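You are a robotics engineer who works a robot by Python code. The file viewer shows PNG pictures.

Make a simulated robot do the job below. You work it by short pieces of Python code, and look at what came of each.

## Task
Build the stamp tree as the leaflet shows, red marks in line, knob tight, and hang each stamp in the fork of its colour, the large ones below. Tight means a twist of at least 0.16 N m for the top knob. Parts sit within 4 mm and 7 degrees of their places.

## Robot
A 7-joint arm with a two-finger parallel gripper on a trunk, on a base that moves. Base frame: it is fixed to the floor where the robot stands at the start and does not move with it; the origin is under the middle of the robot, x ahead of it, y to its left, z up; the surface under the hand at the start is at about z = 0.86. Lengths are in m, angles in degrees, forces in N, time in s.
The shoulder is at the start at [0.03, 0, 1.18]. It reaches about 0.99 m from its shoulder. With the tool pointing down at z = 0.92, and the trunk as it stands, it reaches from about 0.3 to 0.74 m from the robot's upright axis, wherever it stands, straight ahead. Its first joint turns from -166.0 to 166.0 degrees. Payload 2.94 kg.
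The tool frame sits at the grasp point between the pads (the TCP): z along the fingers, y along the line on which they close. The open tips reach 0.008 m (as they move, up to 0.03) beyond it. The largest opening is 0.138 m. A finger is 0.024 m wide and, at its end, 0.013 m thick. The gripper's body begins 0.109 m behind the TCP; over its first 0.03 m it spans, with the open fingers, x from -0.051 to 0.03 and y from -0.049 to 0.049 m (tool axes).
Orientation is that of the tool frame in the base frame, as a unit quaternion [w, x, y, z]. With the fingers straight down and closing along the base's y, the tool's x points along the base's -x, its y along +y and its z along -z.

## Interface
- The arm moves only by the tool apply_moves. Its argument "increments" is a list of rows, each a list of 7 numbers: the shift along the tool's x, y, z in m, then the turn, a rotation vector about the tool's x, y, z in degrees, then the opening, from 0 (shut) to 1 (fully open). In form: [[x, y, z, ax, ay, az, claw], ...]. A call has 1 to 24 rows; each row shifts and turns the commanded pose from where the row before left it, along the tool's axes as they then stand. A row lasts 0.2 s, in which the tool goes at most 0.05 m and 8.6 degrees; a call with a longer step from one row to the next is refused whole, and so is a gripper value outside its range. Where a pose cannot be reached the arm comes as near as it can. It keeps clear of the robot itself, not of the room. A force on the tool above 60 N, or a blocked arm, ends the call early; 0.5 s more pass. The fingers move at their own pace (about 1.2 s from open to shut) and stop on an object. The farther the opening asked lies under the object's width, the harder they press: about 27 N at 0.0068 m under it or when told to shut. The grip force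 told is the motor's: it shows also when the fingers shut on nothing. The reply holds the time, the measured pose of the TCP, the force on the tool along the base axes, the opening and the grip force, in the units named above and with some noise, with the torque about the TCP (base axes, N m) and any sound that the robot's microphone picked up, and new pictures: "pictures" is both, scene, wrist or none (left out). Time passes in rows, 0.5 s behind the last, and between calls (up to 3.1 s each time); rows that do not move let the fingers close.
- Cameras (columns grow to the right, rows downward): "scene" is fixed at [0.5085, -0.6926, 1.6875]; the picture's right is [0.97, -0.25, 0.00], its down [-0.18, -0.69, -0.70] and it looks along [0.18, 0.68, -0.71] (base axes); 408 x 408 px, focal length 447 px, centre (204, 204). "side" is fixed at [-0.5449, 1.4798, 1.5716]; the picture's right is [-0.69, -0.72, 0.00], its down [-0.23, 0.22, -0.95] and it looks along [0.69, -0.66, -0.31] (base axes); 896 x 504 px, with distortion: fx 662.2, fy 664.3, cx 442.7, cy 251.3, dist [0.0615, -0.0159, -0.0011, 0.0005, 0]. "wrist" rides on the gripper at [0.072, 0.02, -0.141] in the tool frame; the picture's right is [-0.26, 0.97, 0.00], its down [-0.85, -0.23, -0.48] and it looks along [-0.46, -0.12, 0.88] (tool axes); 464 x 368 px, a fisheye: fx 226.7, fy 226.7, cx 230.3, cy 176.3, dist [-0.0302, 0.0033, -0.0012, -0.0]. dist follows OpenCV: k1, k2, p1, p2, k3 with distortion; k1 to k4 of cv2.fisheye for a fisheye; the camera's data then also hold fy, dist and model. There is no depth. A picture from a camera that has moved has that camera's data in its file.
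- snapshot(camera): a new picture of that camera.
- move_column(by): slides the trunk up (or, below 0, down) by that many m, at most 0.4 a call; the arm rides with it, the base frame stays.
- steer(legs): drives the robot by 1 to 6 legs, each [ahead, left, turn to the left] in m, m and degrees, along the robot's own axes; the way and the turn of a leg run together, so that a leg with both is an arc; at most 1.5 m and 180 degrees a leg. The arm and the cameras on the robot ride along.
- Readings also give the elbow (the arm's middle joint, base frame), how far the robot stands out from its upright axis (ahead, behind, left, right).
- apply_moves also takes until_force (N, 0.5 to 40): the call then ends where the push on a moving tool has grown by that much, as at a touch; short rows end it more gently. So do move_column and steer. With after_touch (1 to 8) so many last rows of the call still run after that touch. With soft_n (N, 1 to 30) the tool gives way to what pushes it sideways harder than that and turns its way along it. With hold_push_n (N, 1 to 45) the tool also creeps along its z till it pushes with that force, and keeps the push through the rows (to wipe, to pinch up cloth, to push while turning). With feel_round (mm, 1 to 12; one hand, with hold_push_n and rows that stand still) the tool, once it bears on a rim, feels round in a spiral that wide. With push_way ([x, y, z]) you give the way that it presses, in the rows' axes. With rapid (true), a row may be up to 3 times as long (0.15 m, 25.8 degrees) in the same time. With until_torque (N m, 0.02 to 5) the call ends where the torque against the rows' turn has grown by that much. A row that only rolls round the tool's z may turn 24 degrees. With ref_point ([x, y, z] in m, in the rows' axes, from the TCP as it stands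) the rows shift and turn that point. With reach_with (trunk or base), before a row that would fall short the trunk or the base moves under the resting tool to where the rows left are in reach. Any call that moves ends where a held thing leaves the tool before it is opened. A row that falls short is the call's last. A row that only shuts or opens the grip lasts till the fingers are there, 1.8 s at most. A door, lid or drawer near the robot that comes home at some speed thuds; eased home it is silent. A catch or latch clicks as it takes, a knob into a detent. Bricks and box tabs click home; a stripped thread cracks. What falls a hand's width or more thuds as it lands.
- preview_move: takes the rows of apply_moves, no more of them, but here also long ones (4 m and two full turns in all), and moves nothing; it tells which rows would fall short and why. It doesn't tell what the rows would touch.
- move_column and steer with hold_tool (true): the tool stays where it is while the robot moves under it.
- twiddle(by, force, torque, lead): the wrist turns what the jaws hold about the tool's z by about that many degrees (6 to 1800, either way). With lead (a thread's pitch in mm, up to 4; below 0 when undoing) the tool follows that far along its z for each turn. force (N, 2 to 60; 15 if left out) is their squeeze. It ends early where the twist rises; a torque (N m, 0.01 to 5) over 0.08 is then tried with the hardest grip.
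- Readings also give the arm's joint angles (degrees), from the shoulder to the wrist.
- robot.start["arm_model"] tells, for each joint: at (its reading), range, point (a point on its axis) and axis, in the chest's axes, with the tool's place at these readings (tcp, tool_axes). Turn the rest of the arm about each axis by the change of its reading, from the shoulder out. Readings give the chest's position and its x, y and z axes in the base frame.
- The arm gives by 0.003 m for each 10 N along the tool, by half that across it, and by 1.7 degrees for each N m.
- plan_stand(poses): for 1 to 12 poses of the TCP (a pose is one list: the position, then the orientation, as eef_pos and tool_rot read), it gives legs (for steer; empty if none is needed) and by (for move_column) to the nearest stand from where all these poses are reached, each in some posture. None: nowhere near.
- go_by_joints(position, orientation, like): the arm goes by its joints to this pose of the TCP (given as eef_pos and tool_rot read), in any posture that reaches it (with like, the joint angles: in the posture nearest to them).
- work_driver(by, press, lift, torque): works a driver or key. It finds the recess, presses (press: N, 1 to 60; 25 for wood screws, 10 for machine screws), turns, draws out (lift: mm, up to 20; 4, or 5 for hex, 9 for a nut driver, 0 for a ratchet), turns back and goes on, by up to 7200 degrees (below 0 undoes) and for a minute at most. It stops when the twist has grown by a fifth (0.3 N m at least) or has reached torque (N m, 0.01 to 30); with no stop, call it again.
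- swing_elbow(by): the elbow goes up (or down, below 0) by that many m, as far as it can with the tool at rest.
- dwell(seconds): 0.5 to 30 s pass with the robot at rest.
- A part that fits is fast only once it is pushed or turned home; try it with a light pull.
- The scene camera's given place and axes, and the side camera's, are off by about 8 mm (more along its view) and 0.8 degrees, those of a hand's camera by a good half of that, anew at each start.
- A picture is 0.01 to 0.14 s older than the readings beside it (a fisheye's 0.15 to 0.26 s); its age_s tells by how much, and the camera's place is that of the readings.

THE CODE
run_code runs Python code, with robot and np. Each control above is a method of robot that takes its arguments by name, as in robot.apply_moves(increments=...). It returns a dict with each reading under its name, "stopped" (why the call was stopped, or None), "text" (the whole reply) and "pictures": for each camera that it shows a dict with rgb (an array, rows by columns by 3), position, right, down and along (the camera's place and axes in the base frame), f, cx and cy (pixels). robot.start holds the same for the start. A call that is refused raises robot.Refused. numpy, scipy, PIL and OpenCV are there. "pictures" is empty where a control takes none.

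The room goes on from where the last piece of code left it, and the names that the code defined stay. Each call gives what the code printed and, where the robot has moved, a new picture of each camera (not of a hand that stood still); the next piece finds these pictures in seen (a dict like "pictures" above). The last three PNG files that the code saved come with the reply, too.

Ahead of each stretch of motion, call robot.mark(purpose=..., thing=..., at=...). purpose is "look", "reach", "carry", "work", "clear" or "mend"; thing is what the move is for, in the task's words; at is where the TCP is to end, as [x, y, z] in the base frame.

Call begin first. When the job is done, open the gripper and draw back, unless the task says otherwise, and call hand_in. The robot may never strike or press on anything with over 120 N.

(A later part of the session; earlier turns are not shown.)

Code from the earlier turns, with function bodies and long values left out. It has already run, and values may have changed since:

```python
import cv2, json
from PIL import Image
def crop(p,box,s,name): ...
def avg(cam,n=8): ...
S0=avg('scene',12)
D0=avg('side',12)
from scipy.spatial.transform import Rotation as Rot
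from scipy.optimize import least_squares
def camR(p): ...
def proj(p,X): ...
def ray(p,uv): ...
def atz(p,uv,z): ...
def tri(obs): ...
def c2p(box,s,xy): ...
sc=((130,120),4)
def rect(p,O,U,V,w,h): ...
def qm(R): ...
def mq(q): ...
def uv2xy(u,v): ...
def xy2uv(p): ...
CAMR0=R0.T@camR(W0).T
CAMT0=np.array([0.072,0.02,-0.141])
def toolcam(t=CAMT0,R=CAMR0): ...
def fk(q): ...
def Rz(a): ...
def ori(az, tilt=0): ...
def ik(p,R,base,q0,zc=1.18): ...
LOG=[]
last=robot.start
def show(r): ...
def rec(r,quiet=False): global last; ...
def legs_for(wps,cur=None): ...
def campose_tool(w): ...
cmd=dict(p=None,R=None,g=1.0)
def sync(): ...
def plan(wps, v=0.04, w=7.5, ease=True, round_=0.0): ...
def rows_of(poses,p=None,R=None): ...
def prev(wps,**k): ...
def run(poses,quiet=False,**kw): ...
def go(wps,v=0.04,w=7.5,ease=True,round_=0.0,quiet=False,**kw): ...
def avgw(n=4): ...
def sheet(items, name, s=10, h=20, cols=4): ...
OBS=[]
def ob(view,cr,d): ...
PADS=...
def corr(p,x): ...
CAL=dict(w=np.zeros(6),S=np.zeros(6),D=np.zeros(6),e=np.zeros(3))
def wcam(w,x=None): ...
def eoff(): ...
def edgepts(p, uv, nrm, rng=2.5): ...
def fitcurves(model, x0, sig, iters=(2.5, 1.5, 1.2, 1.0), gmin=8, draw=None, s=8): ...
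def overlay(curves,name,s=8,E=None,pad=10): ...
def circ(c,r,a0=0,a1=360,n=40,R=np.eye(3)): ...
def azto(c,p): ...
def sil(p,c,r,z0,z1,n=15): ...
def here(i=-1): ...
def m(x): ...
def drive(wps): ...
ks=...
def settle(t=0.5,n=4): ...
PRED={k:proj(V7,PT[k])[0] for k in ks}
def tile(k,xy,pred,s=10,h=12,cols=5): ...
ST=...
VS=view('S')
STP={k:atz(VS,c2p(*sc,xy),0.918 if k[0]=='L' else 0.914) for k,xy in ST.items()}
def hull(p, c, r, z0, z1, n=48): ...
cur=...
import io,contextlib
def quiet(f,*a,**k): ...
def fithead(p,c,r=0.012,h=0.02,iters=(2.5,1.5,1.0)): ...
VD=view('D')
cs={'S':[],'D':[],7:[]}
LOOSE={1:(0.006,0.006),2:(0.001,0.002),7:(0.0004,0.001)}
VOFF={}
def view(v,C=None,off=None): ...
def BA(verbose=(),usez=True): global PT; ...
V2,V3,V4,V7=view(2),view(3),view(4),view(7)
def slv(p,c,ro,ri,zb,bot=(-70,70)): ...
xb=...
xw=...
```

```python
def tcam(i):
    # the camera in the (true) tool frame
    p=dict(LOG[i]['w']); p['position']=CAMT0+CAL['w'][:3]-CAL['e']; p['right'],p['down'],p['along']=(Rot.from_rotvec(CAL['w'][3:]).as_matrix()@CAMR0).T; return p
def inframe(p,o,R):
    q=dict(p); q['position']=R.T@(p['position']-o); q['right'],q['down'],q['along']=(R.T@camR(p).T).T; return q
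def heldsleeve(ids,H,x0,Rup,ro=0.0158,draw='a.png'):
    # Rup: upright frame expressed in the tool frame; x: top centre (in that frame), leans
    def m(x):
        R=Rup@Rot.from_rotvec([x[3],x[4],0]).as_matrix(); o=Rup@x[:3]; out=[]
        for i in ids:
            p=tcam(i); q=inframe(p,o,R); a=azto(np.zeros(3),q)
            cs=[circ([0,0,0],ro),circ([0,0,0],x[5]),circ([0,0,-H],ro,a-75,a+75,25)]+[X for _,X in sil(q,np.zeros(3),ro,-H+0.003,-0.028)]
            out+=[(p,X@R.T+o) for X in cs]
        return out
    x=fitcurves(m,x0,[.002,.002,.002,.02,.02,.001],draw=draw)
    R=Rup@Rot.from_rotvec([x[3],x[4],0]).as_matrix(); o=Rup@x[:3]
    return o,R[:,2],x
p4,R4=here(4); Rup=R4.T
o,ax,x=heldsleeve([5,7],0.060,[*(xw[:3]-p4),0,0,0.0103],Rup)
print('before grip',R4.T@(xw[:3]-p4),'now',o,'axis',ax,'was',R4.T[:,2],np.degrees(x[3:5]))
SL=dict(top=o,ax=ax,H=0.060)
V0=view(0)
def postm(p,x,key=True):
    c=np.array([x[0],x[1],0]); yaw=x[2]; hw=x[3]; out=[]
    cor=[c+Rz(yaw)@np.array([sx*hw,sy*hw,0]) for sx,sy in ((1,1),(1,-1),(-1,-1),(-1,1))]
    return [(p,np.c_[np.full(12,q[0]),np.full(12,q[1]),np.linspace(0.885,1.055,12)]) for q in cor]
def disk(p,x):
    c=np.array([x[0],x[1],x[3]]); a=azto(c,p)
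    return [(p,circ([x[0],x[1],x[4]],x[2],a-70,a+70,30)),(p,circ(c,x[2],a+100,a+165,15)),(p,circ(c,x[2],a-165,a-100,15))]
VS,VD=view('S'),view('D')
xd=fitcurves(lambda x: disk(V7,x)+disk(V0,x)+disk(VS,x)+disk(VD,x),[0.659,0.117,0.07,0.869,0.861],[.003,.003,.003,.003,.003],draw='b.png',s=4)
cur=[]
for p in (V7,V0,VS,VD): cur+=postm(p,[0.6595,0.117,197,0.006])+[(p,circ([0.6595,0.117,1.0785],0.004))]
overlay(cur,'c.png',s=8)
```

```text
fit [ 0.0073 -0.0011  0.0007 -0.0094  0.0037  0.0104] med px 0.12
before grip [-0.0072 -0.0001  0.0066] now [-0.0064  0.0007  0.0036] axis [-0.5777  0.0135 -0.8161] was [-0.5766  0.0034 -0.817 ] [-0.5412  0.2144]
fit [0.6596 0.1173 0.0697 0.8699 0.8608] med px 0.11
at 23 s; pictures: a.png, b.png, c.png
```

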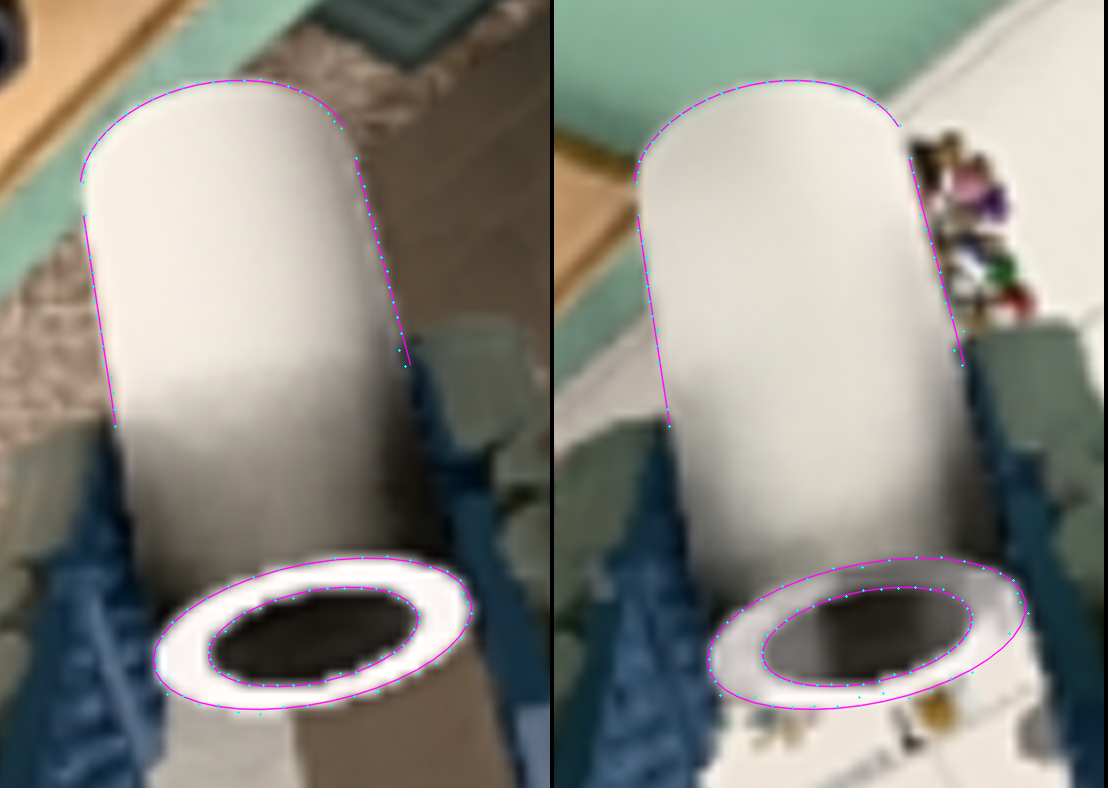

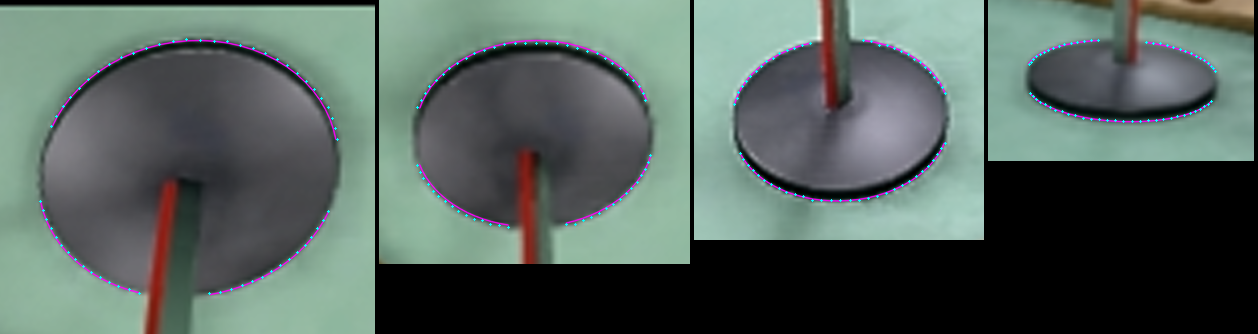

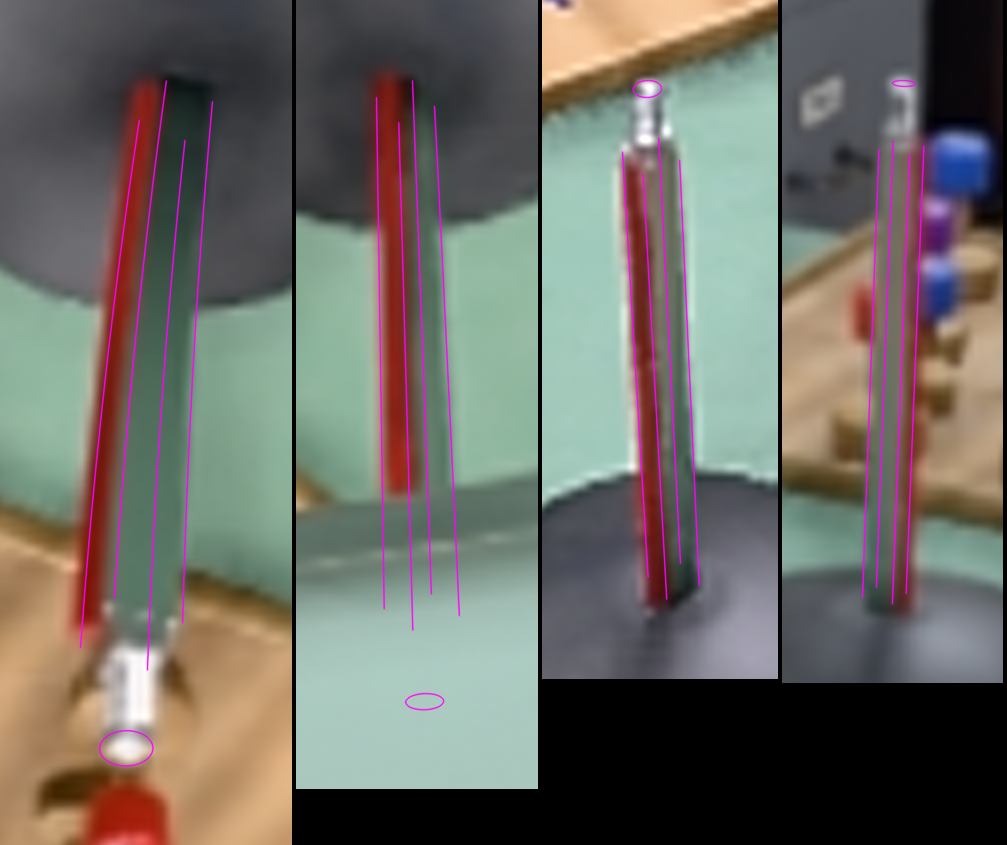

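```python
post=np.array([0.6596,0.1173,1.0785])
def upright(R,ax):
    a=R@ax; v=np.cross(a,[0,0,1]); return Rot.from_rotvec(v/np.linalg.norm(v)*np.arcsin(np.linalg.norm(v))).as_matrix()@R
sync()
SL['top']=np.array([-0.0068,0.0005,0.0048])
Rins=upright(ori(-20,35),SL['ax'])
bot=SL['top']-SL['ax']*SL['H']
ph=np.array([post[0],post[1],1.086])-Rins@bot
robot.mark(purpose='carry',thing='white sleeve',at=list(ph))
go([(ph+[0,0.01,0.018],Rins,None),(ph,Rins,None)],v=0.025,round_=0.015)
i=settle(0.5,6); S8=avg('scene',8); D8=avg('side',8)
def fixed(p,k): return corr(p,CAL[k])
p,R=here(); top=p+R@SL['top']; b=p+R@bot; print(top,b)
cur=[]
for q in (view(i),fixed(S8,'S'),fixed(D8,'D')):
    a=azto(top,q)
    cur+=[(q,circ(top,0.016)),(q,circ(b,0.016,a-90,a+90)),(q,circ(post,0.004))]+sil(q,b,0.016,b[2],b[2]+0.04)+sil(q,post,0.004,1.06,1.078)
overlay(cur,'a.png',s=10)
```

```text
#8 t 25.0 pos [0.6511, 0.1212, 1.146] F [0.4, -0.2, -0.8] T [-0.02, 0.0, 0.01] open 0.0311 gf 26.8 stop None
  q [-14.9, 21.6, -7.8, 96.7, 8.9, 26.8, -7.8] base [0.0192, 0.359, -29.2] chest z 1.1794
  >> ["joints allow a turn about the tool's z of: [220.0, -220.0]"]
  cam-derived [0.6504 0.1217 1.1439] err mm [-1.2  2.  -2.1] deg [-0.1   0.11  0.27]
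#9 t 25.5 pos [0.6511, 0.1213, 1.1463] F [-0.3, -0.4, 0.1] T [-0.02, 0.01, 0.01] open 0.0311 gf 26.7 stop None
  q [-15.0, 21.6, -7.8, 96.7, 8.9, 26.9, -7.7] base [0.0193, 0.359, -29.2] chest z 1.1794
  >> ['mean force: [-0.14, -0.04, -0.27]']
[0.6505 0.1218 1.1441]
[0.6585 0.1195 1.1441] [0.6584 0.1194 1.0841]
at 26 s; pictures: scene, wrist, side, a.png
```

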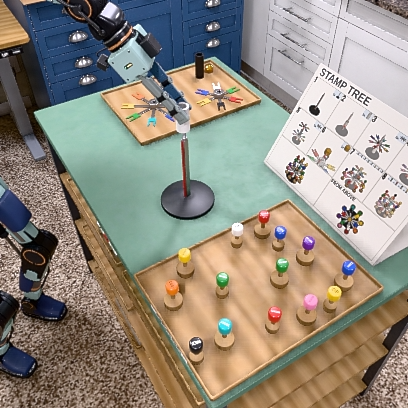

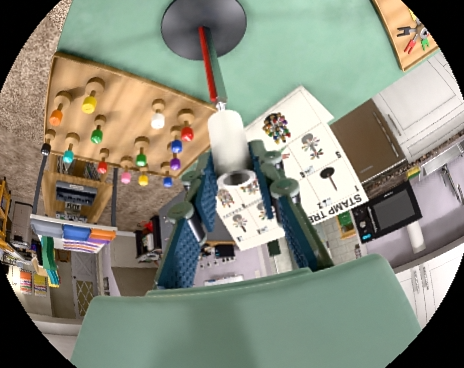

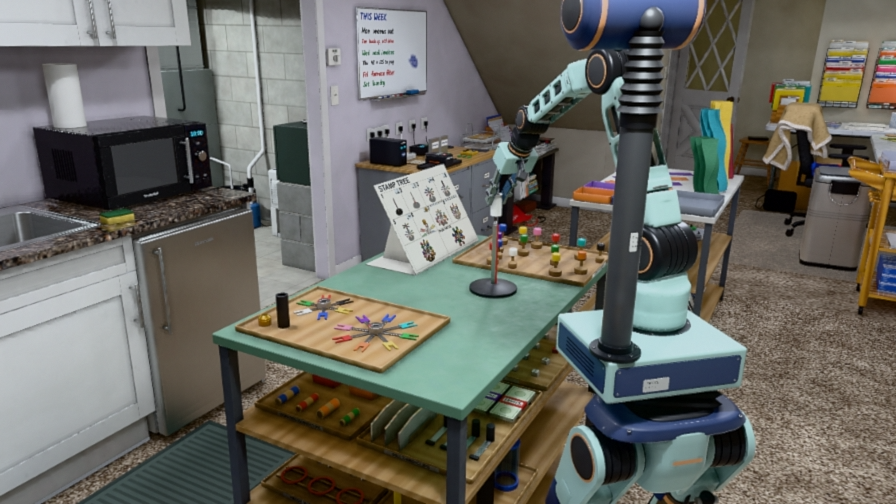

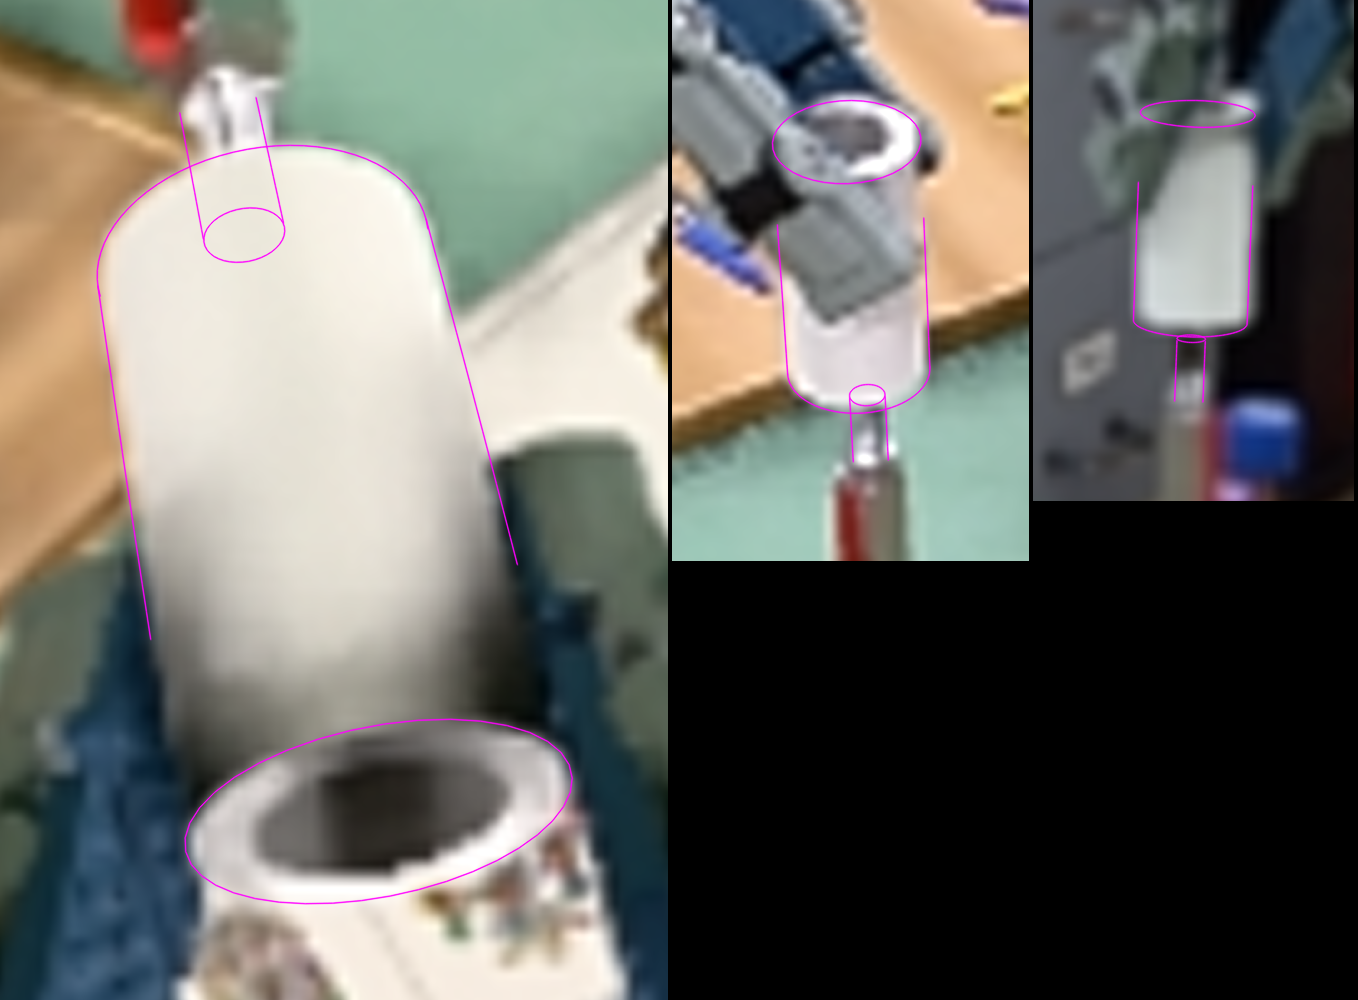

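```python
SL['top']=np.array([-0.0063,0.0005,0.0040]); bot=SL['top']-SL['ax']*SL['H']
tgt=np.array([0.6592,0.1172])
def pt(v): p,R=here(); return p+R@v
b=pt(bot); d=np.r_[tgt-b[:2],0]; print(b,d)
c0=cmd['p']+d
robot.mark(purpose='carry',thing='white sleeve',at=[c0[0],c0[1],0.94])
go([(c0+[0,0,-0.010],None,None),(c0+[0,0,-0.040],None,None)],v=0.005,ease=False,until_force=4)
print(pt(bot))
```

```text
[0.6575 0.1197 1.0844] [ 0.0017 -0.0025  0.    ]
#10 t 27.7 pos [0.6533, 0.118, 1.1059] F [-0.5, 0.6, -1.3] T [0.01, 0.01, 0.0] open 0.0311 gf 27.0 stop None
  q [-13.4, 24.7, -6.2, 99.0, 10.3, 21.4, -9.4] base [0.0193, 0.359, -29.2] chest z 1.1794
  >> ["joints allow a turn about the tool's z of: [220.0, -220.0]"]
  cam-derived [0.654  0.1173 1.1059] err mm [ 0.7  0.1 -0.1] deg [-0.21  0.    0.3 ]
[0.6612 0.1151 1.0463]
at 28 s; pictures: scene, wrist, side
```

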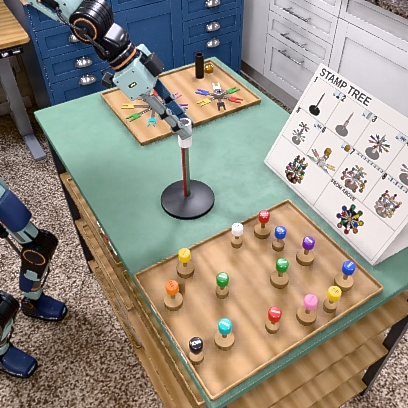

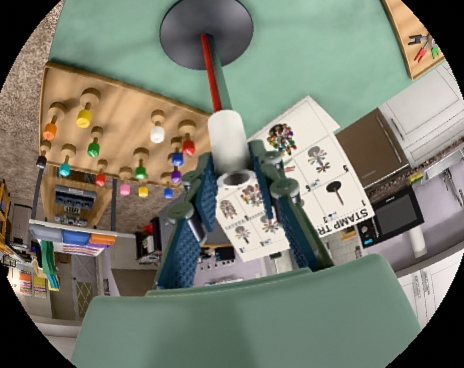

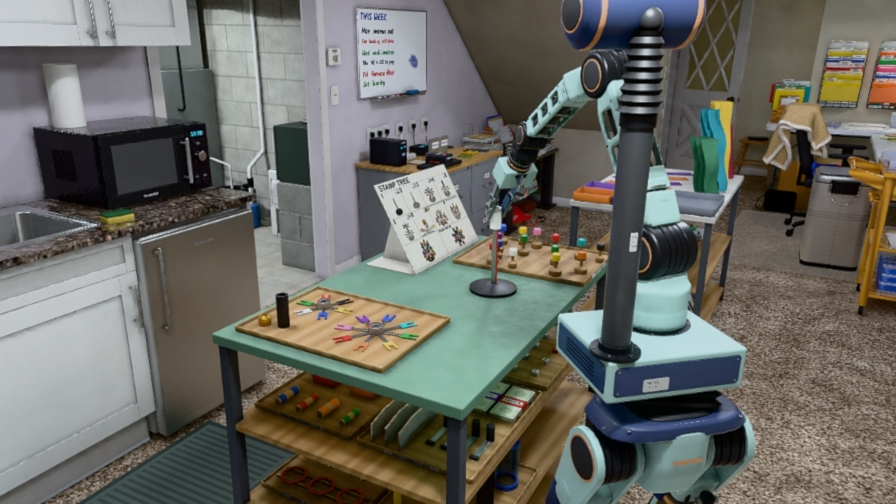

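```python
i=settle(0.5,6)
for j in (7,9,i):
    p=view(j); cs=[]
    # shift of the camera that best explains the disk and the stamp heads
    def m(x):
        sh=x[:3]; out=[(q,X+sh) for q,X in disk(p,xd) if (proj(q,X)[:,1]>2).all()]
        for k in ('hLyellow','hLorange','hSwhite','hSgreen','hLgreen','hLcyan','hLred','hSred'):
            c=PT[k]+sh; out+=hull(p,c,0.012,c[2]-0.01,c[2]+0.01)
        return out
    x=fitcurves(m,[0,0,0],[.003]*3,iters=(1.5,1,1))
    print(j,'cam-derived',here(j)[0],'picture says',here(j)[0]-x,'eef',LOG[j]['r']['eef_pos'])
p,R=here(); top=p+R@SL['top']; b=p+R@bot
S8=avg('scene',8); D8=avg('side',8); cur=[]
for q in (view(i),fixed(S8,'S'),fixed(D8,'D')):
    a=azto(top,q)
    cur+=[(q,circ(top,0.016)),(q,circ(b,0.016,a-90,a+90)),(q,circ(post,0.004))]+sil(q,b,0.016,b[2],b[2]+0.04)+[(q,X[7:]) for _,X in postm(q,[*post[:2],197,0.006])]
overlay(cur,'a.png',s=10)
```

```text
#11 t 28.2 pos [0.6532, 0.118, 1.1058] F [-0.3, 0.1, -0.3] T [0.01, -0.04, 0.03] open 0.0311 gf 26.6 stop None
  q [-13.4, 24.7, -6.2, 99.0, 10.3, 21.4, -9.4] base [0.0193, 0.359, -29.2] chest z 1.1794
  >> ['mean force: [0.13, -0.35, 0.01]']
[0.6538 0.1173 1.1059]
fit [-0.0002  0.0004  0.0003] med px 0.2
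7 cam-derived [0.6584 0.2001 1.1788] picture says [0.6586 0.1997 1.1784] eef [0.6579, 0.2011, 1.1792]
fit [-0.0004  0.0012 -0.0012] med px 0.2
9 cam-derived [0.6505 0.1218 1.1441] picture says [0.6509 0.1207 1.1453] eef [0.6511, 0.1213, 1.1463]
fit [ 0.0005 -0.0003  0.001 ] med px 0.21
11 cam-derived [0.6538 0.1173 1.1059] picture says [0.6534 0.1176 1.1048] eef [0.6532, 0.118, 1.1058]
at 28 s; pictures: scene, wrist, side, a.png
```

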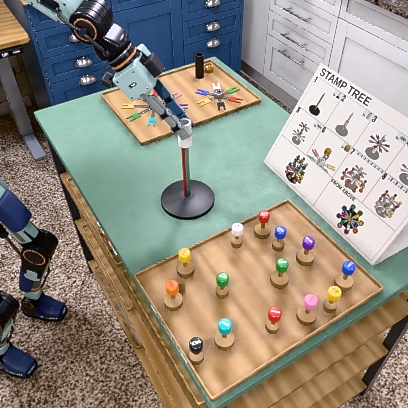

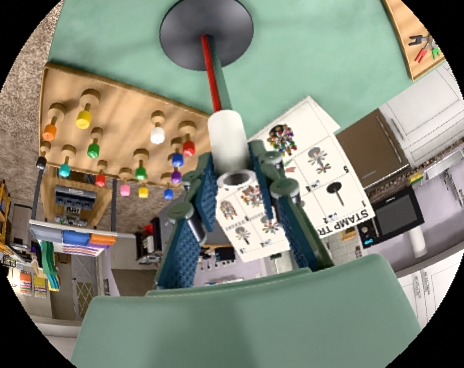

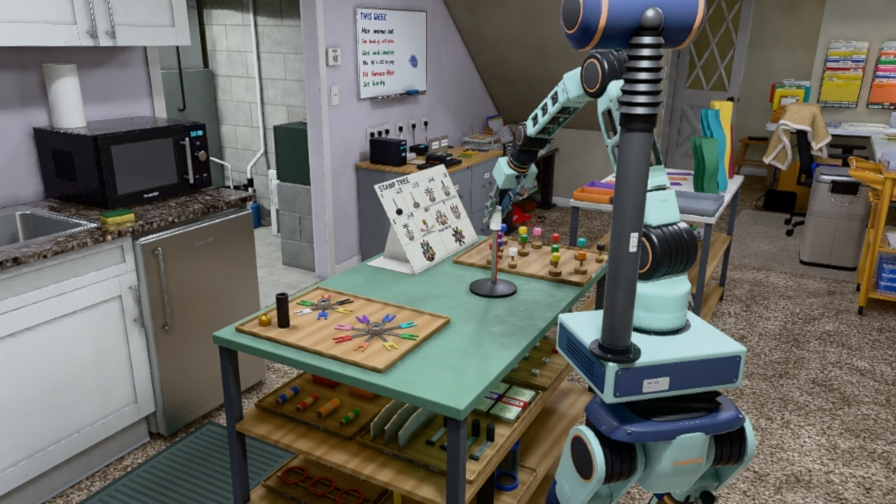

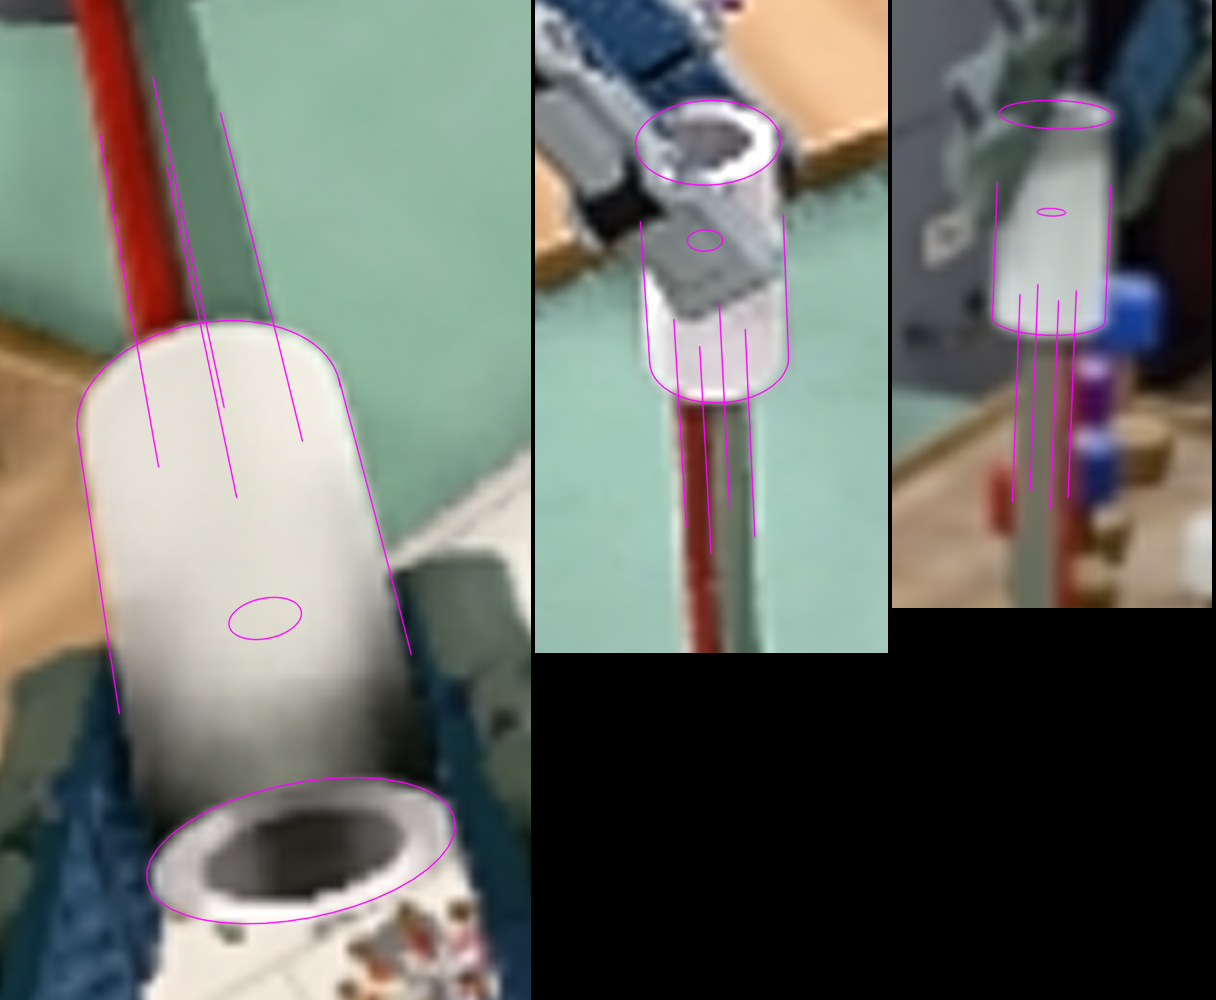

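```python
def here(i=-1):
    r=LOG[i]['r']; return np.array(r['eef_pos'],float),mq(r['tool_rot'])
def wcam(i,x=None):
    x=CAL['w'] if x is None else x
    p,R=here(i); q=dict(LOG[i]['w']); q['position']=p+R@(CAMT0+x[:3])
    q['right'],q['down'],q['along']=(R@Rot.from_rotvec(x[3:6]).as_matrix()@CAMR0).T; return q
def view(v,C=None,off=None):
    C=CAL if C is None else C
    if v=='S': return corr(S0,C['S'])
    if v=='D': return corr(D0,C['D'])
    p=wcam(v,C['w']); off=VOFF if off is None else off
    return corr(p,off[v]) if v in off else p
def eoff(): return np.zeros(3),None,1e4
CAL['w'][:3]-=CAL['e']; CAL['e']=np.zeros(3); VOFF.clear()
def addheads(v,keys):
    p=view(v); cs=[]
    for k in keys:
        cc,x,cv_=fithead(p,PT['h'+k],iters=(1.6,1.2,1)); cs+=cv_; OBS.append(('h'+k,v,proj(p,cc)[0]))
    return cs
def adddisk(v):
    p=view(v); 
    def m(x): return [(q,X) for q,X in disk(p,[x[0],x[1],0.0697,0.8699,0.8608]) if (proj(q,X)[:,1]>2).all()]
    x=quiet(fitcurves,m,[0.6596,0.1173],[.004,.004]); OBS.append(('disk*',v,proj(p,[x[0],x[1],0.865])[0]))
allk=list(ST)
c1=addheads(9,[k for k in allk if k not in('Lpurple','Sblack')]); c2=addheads(11,[k for k in allk if k not in('Lpurple','Sblack','Lblue')])
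overlay(c1+c2,'a.png',s=5)
for v in ('S','D',0,7,9,11): adddisk(v)
for v,key,cc in ((2,'btop*',xb),(3,'btop*',xb),(2,'wtop*',xw),(3,'wtop*',xw)):
    p=view(v); x=quiet(fitcurves,lambda x:[(p,circ([x[0],x[1],cc[2]],x[2])),(p,circ([x[0],x[1],cc[2]],x[3]))],[cc[0],cc[1],0.0157,0.0104],[.004,.004,.0005,.0005])
    OBS.append((key,v,proj(p,[x[0],x[1],cc[2]])[0]))
OBS[:]=[(k+'*' if k in('wtop','btop') else k,v,uv) for k,v,uv in OBS if not (k in('wtop','btop') and v==2)]
LOOSE={1:(0.006,0.006),2:(0.001,0.002),3:(0.0005,0.001),0:(0.0002,0.001),7:(0.0002,0.001),9:(0.0002,0.001),11:(0.0002,0.001)}
BA(['disk*','ptop','wtop*','btop*','Lhub','Shub','ktop','hLyellow','hSwhite','Lred','FL'])
```

```text
w mm [ 7.132  -1.8254 -6.5124] deg [-0.3672 -0.6811  0.2261] sd [0.6764 0.3008 1.1755] [0.0637 0.0692 0.0616]
S [ 0.1874  2.039  -4.6121] [-0.1705  0.6998  0.2017] D [5.0468 0.8363 3.2088] [-0.4556  0.5063 -0.0688] e [0.0001 0.     0.    ]
{(0, 'b'): [0.0119, 0.0032, -0.0243], (0, 't'): [0.012, 0.001, 0.0083], (2, 'm'): [0.0114, 0.0026, -0.0442], (2, 't'): [0.0114, 0.0008, 0.0305]}
{1: array([-1.78, -1.76,  0.87,  0.04, -0.01, -0.06]), 2: array([ 0.11,  0.11,  0.94, -0.07, -0.06, -0.02]), 3: array([ 0.19, -0.19, -0.13,  0.01, -0.01, -0.01]), 0: array([-0.03, -0.06,  0.05, -0.09, -0.02,  0.16]), 7: array([ 0.12,  0.09, -0.08,  0.05, -0.03,  0.06]), 9: array([-0.14,  0.05, -0.03,  0.04,  0.08, -0.07]), 11: array([ 0.01, -0.06,  0.04,  0.01, -0.01, -0.02])}
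0 rms 0.45 [('s1', array([-0.9,  0.3])), ('pfoot', array([-0.5,  0.9])), ('Lred', array([-1.1,  0.8]))]
1 rms 0.39 [('Lred', array([ 1. , -0.3])), ('ktop', array([0.3, 1.1]))]
2 rms 0.43 [('Sblue', array([ 0.9, -0.5])), ('Sblack', array([-0. ,  1.2])), ('s2', array([-0.4,  1.3]))]
3 rms 0.06 []
S rms 0.21 []
7 rms 0.24 [('Sgreen', array([0.1, 0.9]))]
D rms 0.28 [('Sblue', array([ 0.9, -0.1]))]
9 rms 0.07 []
11 rms 0.12 []
disk* [0.6615 0.1171 0.8642]
ptop [0.6617 0.1171 1.0777]
wtop* [0.8874 0.7777 0.9246]
btop* [0.8395 0.7045 0.9497]
Lhub [0.6517 0.5598 0.8845]
Shub [0.8701 0.5638 0.8843]
ktop [0.8819 0.7335 0.8896]
hLyellow [ 0.6057 -0.1058  0.9238]
hSwhite [ 0.7388 -0.0599  0.9175]
Lred [0.6746 0.6427 0.8684]
FL [0.9342 0.8488 0.8564]
at 28 s; pictures: a.png
```

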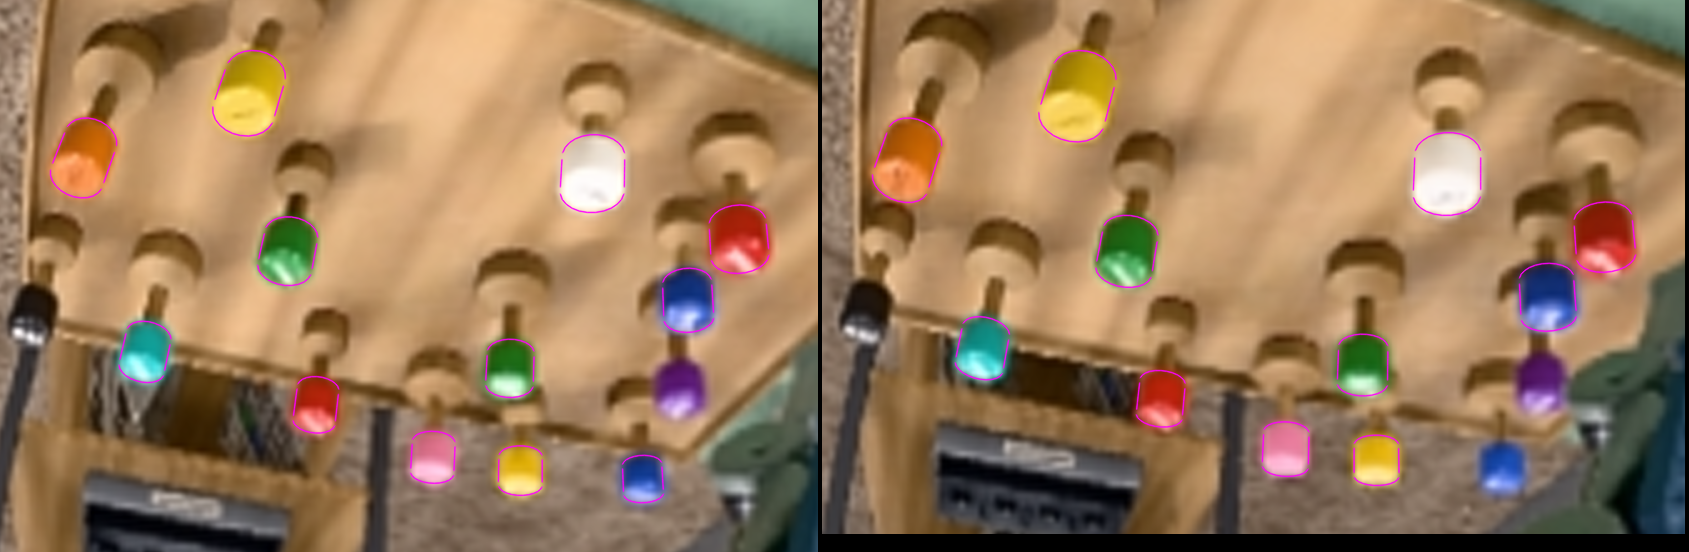

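```python
p4,R4=here(4); Rup=R4.T
o,ax,x=heldsleeve([5,7,9,11],0.060,[*(Rup.T@SL['top']),0,0,0.0103],Rup,ro=0.0158,draw=None)
print('before grip',R4.T@(PT['wtop*']-p4),'now',o,ax)
SL=dict(top=o,ax=ax,H=0.06); bot=o-ax*0.06
post=np.array([0.6615,0.1171,1.0777])
print(pt(bot),pt(o))
d=np.r_[post[:2]-[0.0004,0.0001]-pt(bot)[:2],0]; print(d)
c0=cmd['p']+d*0.6; zb=pt(bot)[2]
robot.mark(purpose='carry',thing='white sleeve',at=[c0[0],c0[1],0.939])
go([(c0+[0,0,-0.02],None,None),(c0+[0,0,0.892-zb],None,None)],v=0.012,soft_n=4)
print(pt(bot))
```

```text
fit [ 0.0094 -0.0018 -0.001  -0.0077  0.007   0.0105] med px 0.11
before grip [-0.0068 -0.      0.007 ] now [-0.0072  0.0005  0.0063] [-0.58    0.012  -0.8145]
[0.6622 0.1152 1.0448] [0.6624 0.1153 1.1048]
[-0.0011  0.0018  0.    ]
#12 t 31.4 pos [0.6525, 0.1202, 0.9509] F [-0.1, -0.1, 0.3] T [-0.03, 0.0, -0.02] open 0.0311 gf 27.3 stop None
  q [-7.2, 39.5, 1.8, 104.3, 11.9, 1.0, -13.2] base [0.0193, 0.359, -29.2] chest z 1.1794
  >> ["joints allow a turn about the tool's z of: [250.0, -250.0]"]
  cam-derived [0.6525 0.1202 0.9509] err mm [-0.1  1.9 -2.3] deg [-0.19  0.02  0.37]
[0.6615 0.1174 0.8899]
at 31 s; pictures: scene, wrist, side
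```

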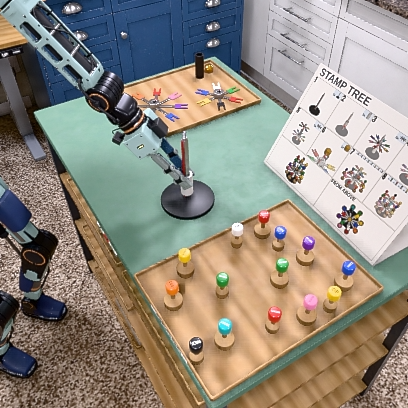

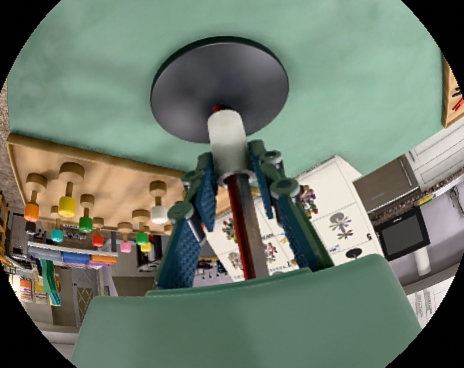

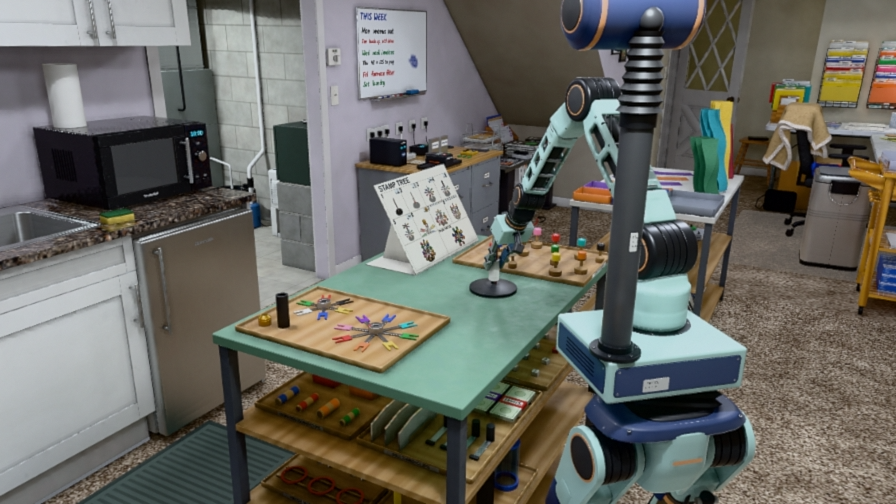

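```python
go([(cmd['p']+[0,0,-0.018],None,None)],v=0.003,ease=False,until_force=3)
print(pt(bot))
crop(LOG[-1]['w'],(140,20,320,290),4,'a.png')
```

```text
#13 t 33.2 pos [0.6514, 0.1205, 0.9399] F [0.3, 0.2, 0.1] T [0.03, 0.01, 0.01] open 0.0311 gf 26.6 stop stopped in row 6: the force on the tool changed by as much as was asked; the commanded pose now lies on the row's line, as far along as the tool got
  q [-6.9, 41.0, 2.3, 104.2, 11.7, -0.4, -13.2] base [0.0193, 0.359, -29.2] chest z 1.1794
  >> ["joints allow a turn about the tool's z of: [270.0, -330.0]", "stopped in row 6: the force on the tool changed by as much as was asked; the commanded pose now lies on the row's line, as far along as the tool got"]
  cam-derived [0.6514 0.1205 0.9399] err mm [-1.2  2.2  4.7] deg [-0.19  0.02  0.37]
[0.6604 0.1177 0.8789]
at 33 s; pictures: scene, wrist, side, a.png
```

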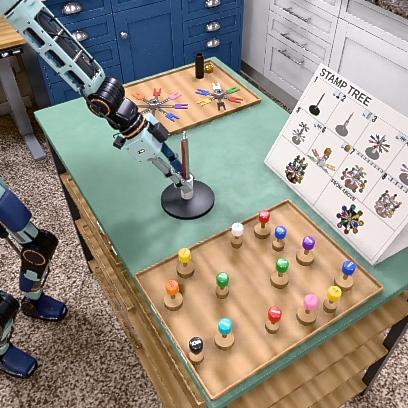

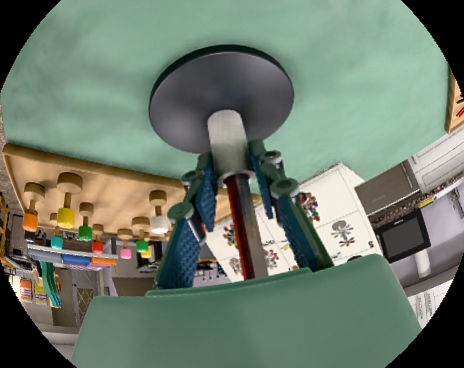

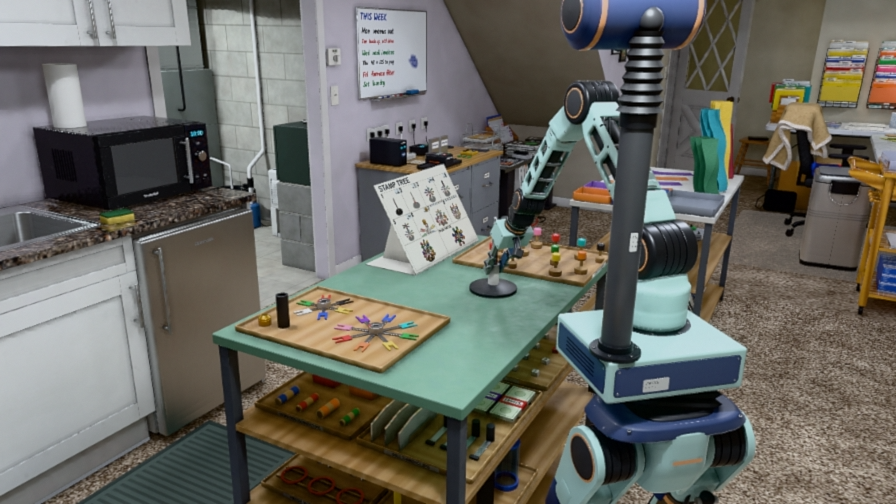

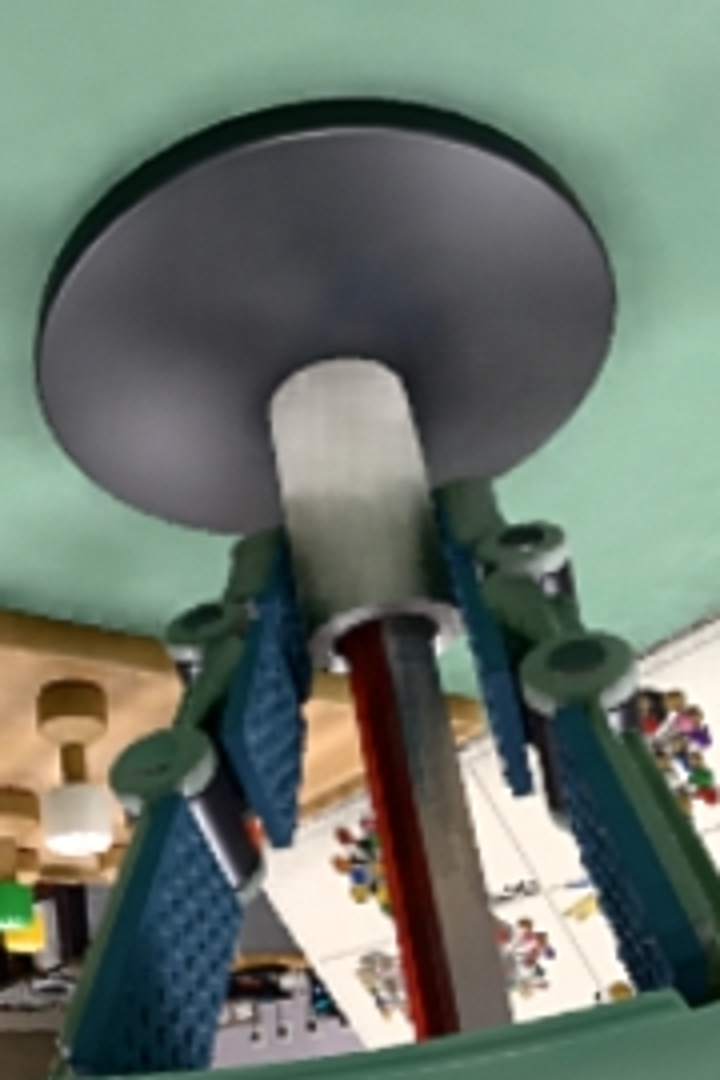

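```python
p0_=cmd['p'].copy(); R_=cmd['R']
robot.mark(purpose='clear',thing='white sleeve',at=list(p0_-R_[:,2]*0.06))
run([(p0_,R_,0.36)],quiet=True)
avgw(4)
Rw=ori(-128.5,0); hubL=PT['Lhub'].copy()
pb=p0_+Rz(-20)@np.array([-0.065,0,0.035])
poses=plan([(pb,R_,0.38),([0.60,0.25,1.0],ori(-45,25),0.38),([hubL[0],hubL[1],0.965],Rw,0.38)],v=0.04,w=7.8,round_=0.035)
print(len(poses)); print(robot.preview_move(increments=rows_of(poses[:24]))['text'])
robot.mark(purpose='reach',thing='large wheel',at=[hubL[0],hubL[1],0.90])
run(poses)
iL=settle(0.5,6)
crop(LOG[-1]['w'],(80,20,380,300),4,'a.png')
```

```text
18
every row is in reach
#15 t 37.8 pos [0.6559, 0.5594, 0.9674] F [0.6, 0.0, 0.6] T [0.01, 0.0, -0.01] open 0.0517 gf 0.0 stop None
  q [-70.6, 64.1, -48.9, 59.7, 45.3, 73.5, 126.8] base [0.0193, 0.359, -29.2] chest z 1.1798
  >> ["joints allow a turn about the tool's z of: [50.0, -330.0]"]
  cam-derived [0.6559 0.5594 0.9674] err mm [ 4.2 -0.4  2.4] deg [ 0.21  0.36 -0.16]
#16 t 38.3 pos [0.6561, 0.5594, 0.9673] F [-0.9, 0.1, -0.2] T [0.02, -0.03, -0.02] open 0.0517 gf 0.1 stop None
  q [-70.6, 64.0, -48.8, 59.8, 45.3, 73.4, 126.7] base [0.0193, 0.359, -29.2] chest z 1.1798
  >> ['mean force: [-0.21, -0.32, -0.21]']
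[0.6561 0.5594 0.9673]
at 38 s; pictures: scene, wrist, side, a.png
```

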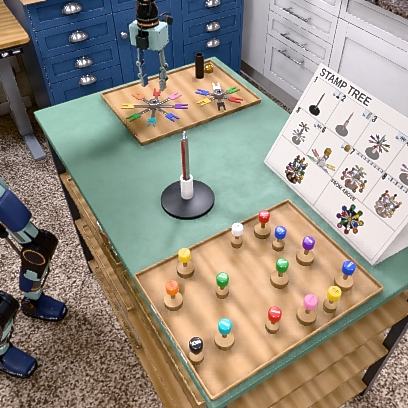

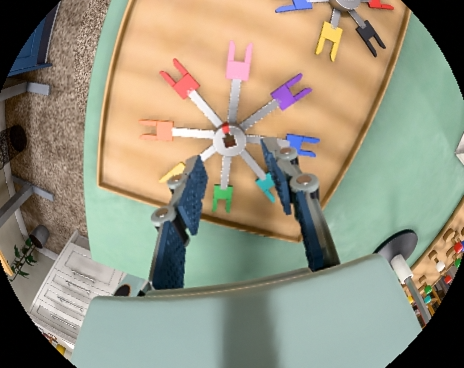

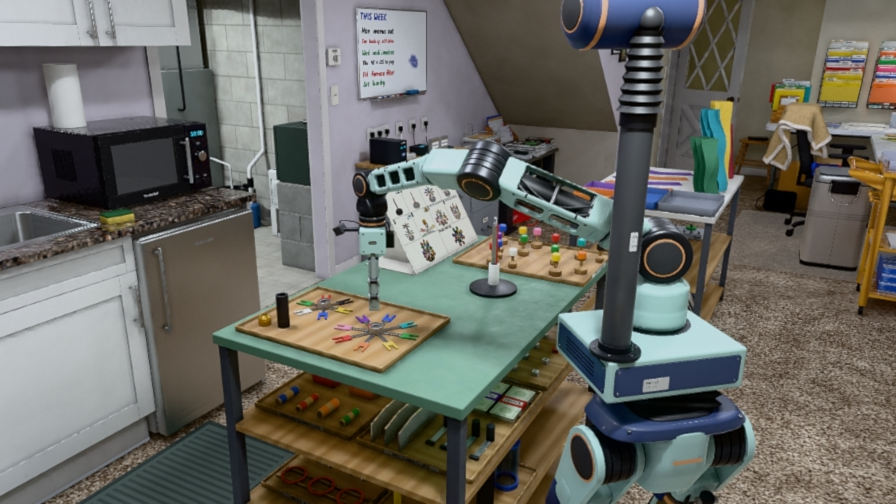

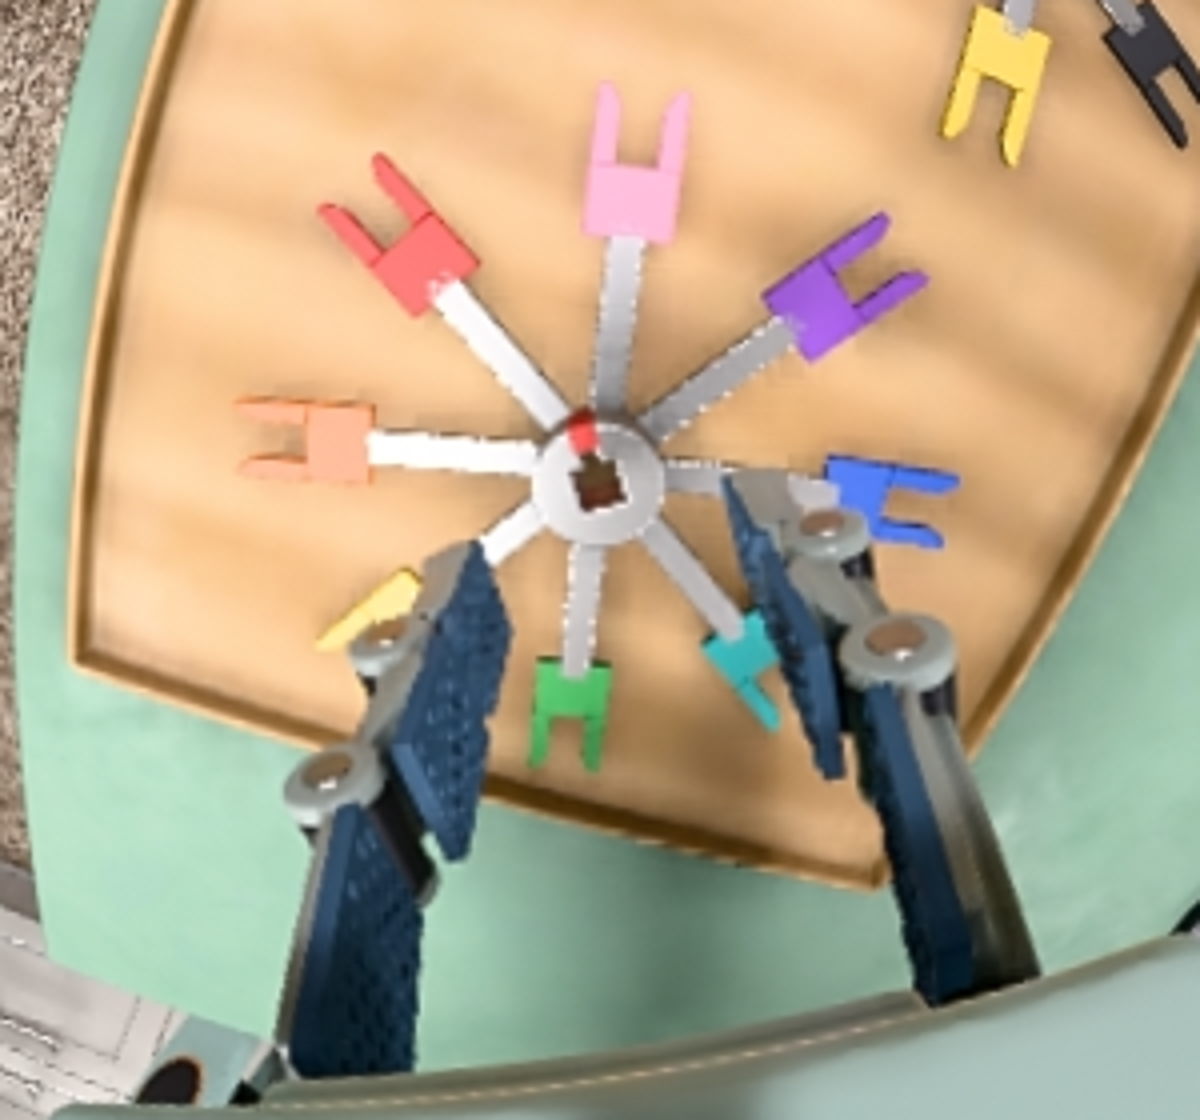

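```python
print(last['elbow'])
VL=view(iL)
def topview(p,c,z,half,yaw=0,n=1000,grid=0.01):
    Rr=Rz(yaw); ex,ey=Rr[:,0],Rr[:,1]; c=np.array([c[0],c[1],z])
    im=rect(p,c-ex*half+ey*half,2*half*ex,-2*half*ey,n,n).copy()
    if grid:
        for g in np.arange(-np.floor(half/grid),np.floor(half/grid)+1)*grid:
            u=int(round((g+half)/(2*half)*(n-1)))
            for gg in np.arange(-np.floor(half/grid),np.floor(half/grid)+1)*grid:
                v=int(round((gg+half)/(2*half)*(n-1))); cv2.circle(im,(u,v),3 if abs(g)<1e-9 or abs(gg)<1e-9 else 1,(0,0,0) if (abs(g)>1e-9 or abs(gg)>1e-9) else (255,0,255),-1)
    return im
Image.fromarray(topview(VL,hubL,0.8684,0.12,28.6,1200)).save('a.png')
Image.fromarray(topview(VL,hubL,0.8845,0.025,51.5,800,0.005)).save('b.png')
```

```text
[0.3123, 0.5444, 1.3169]
at 38 s; pictures: a.png, b.png
```

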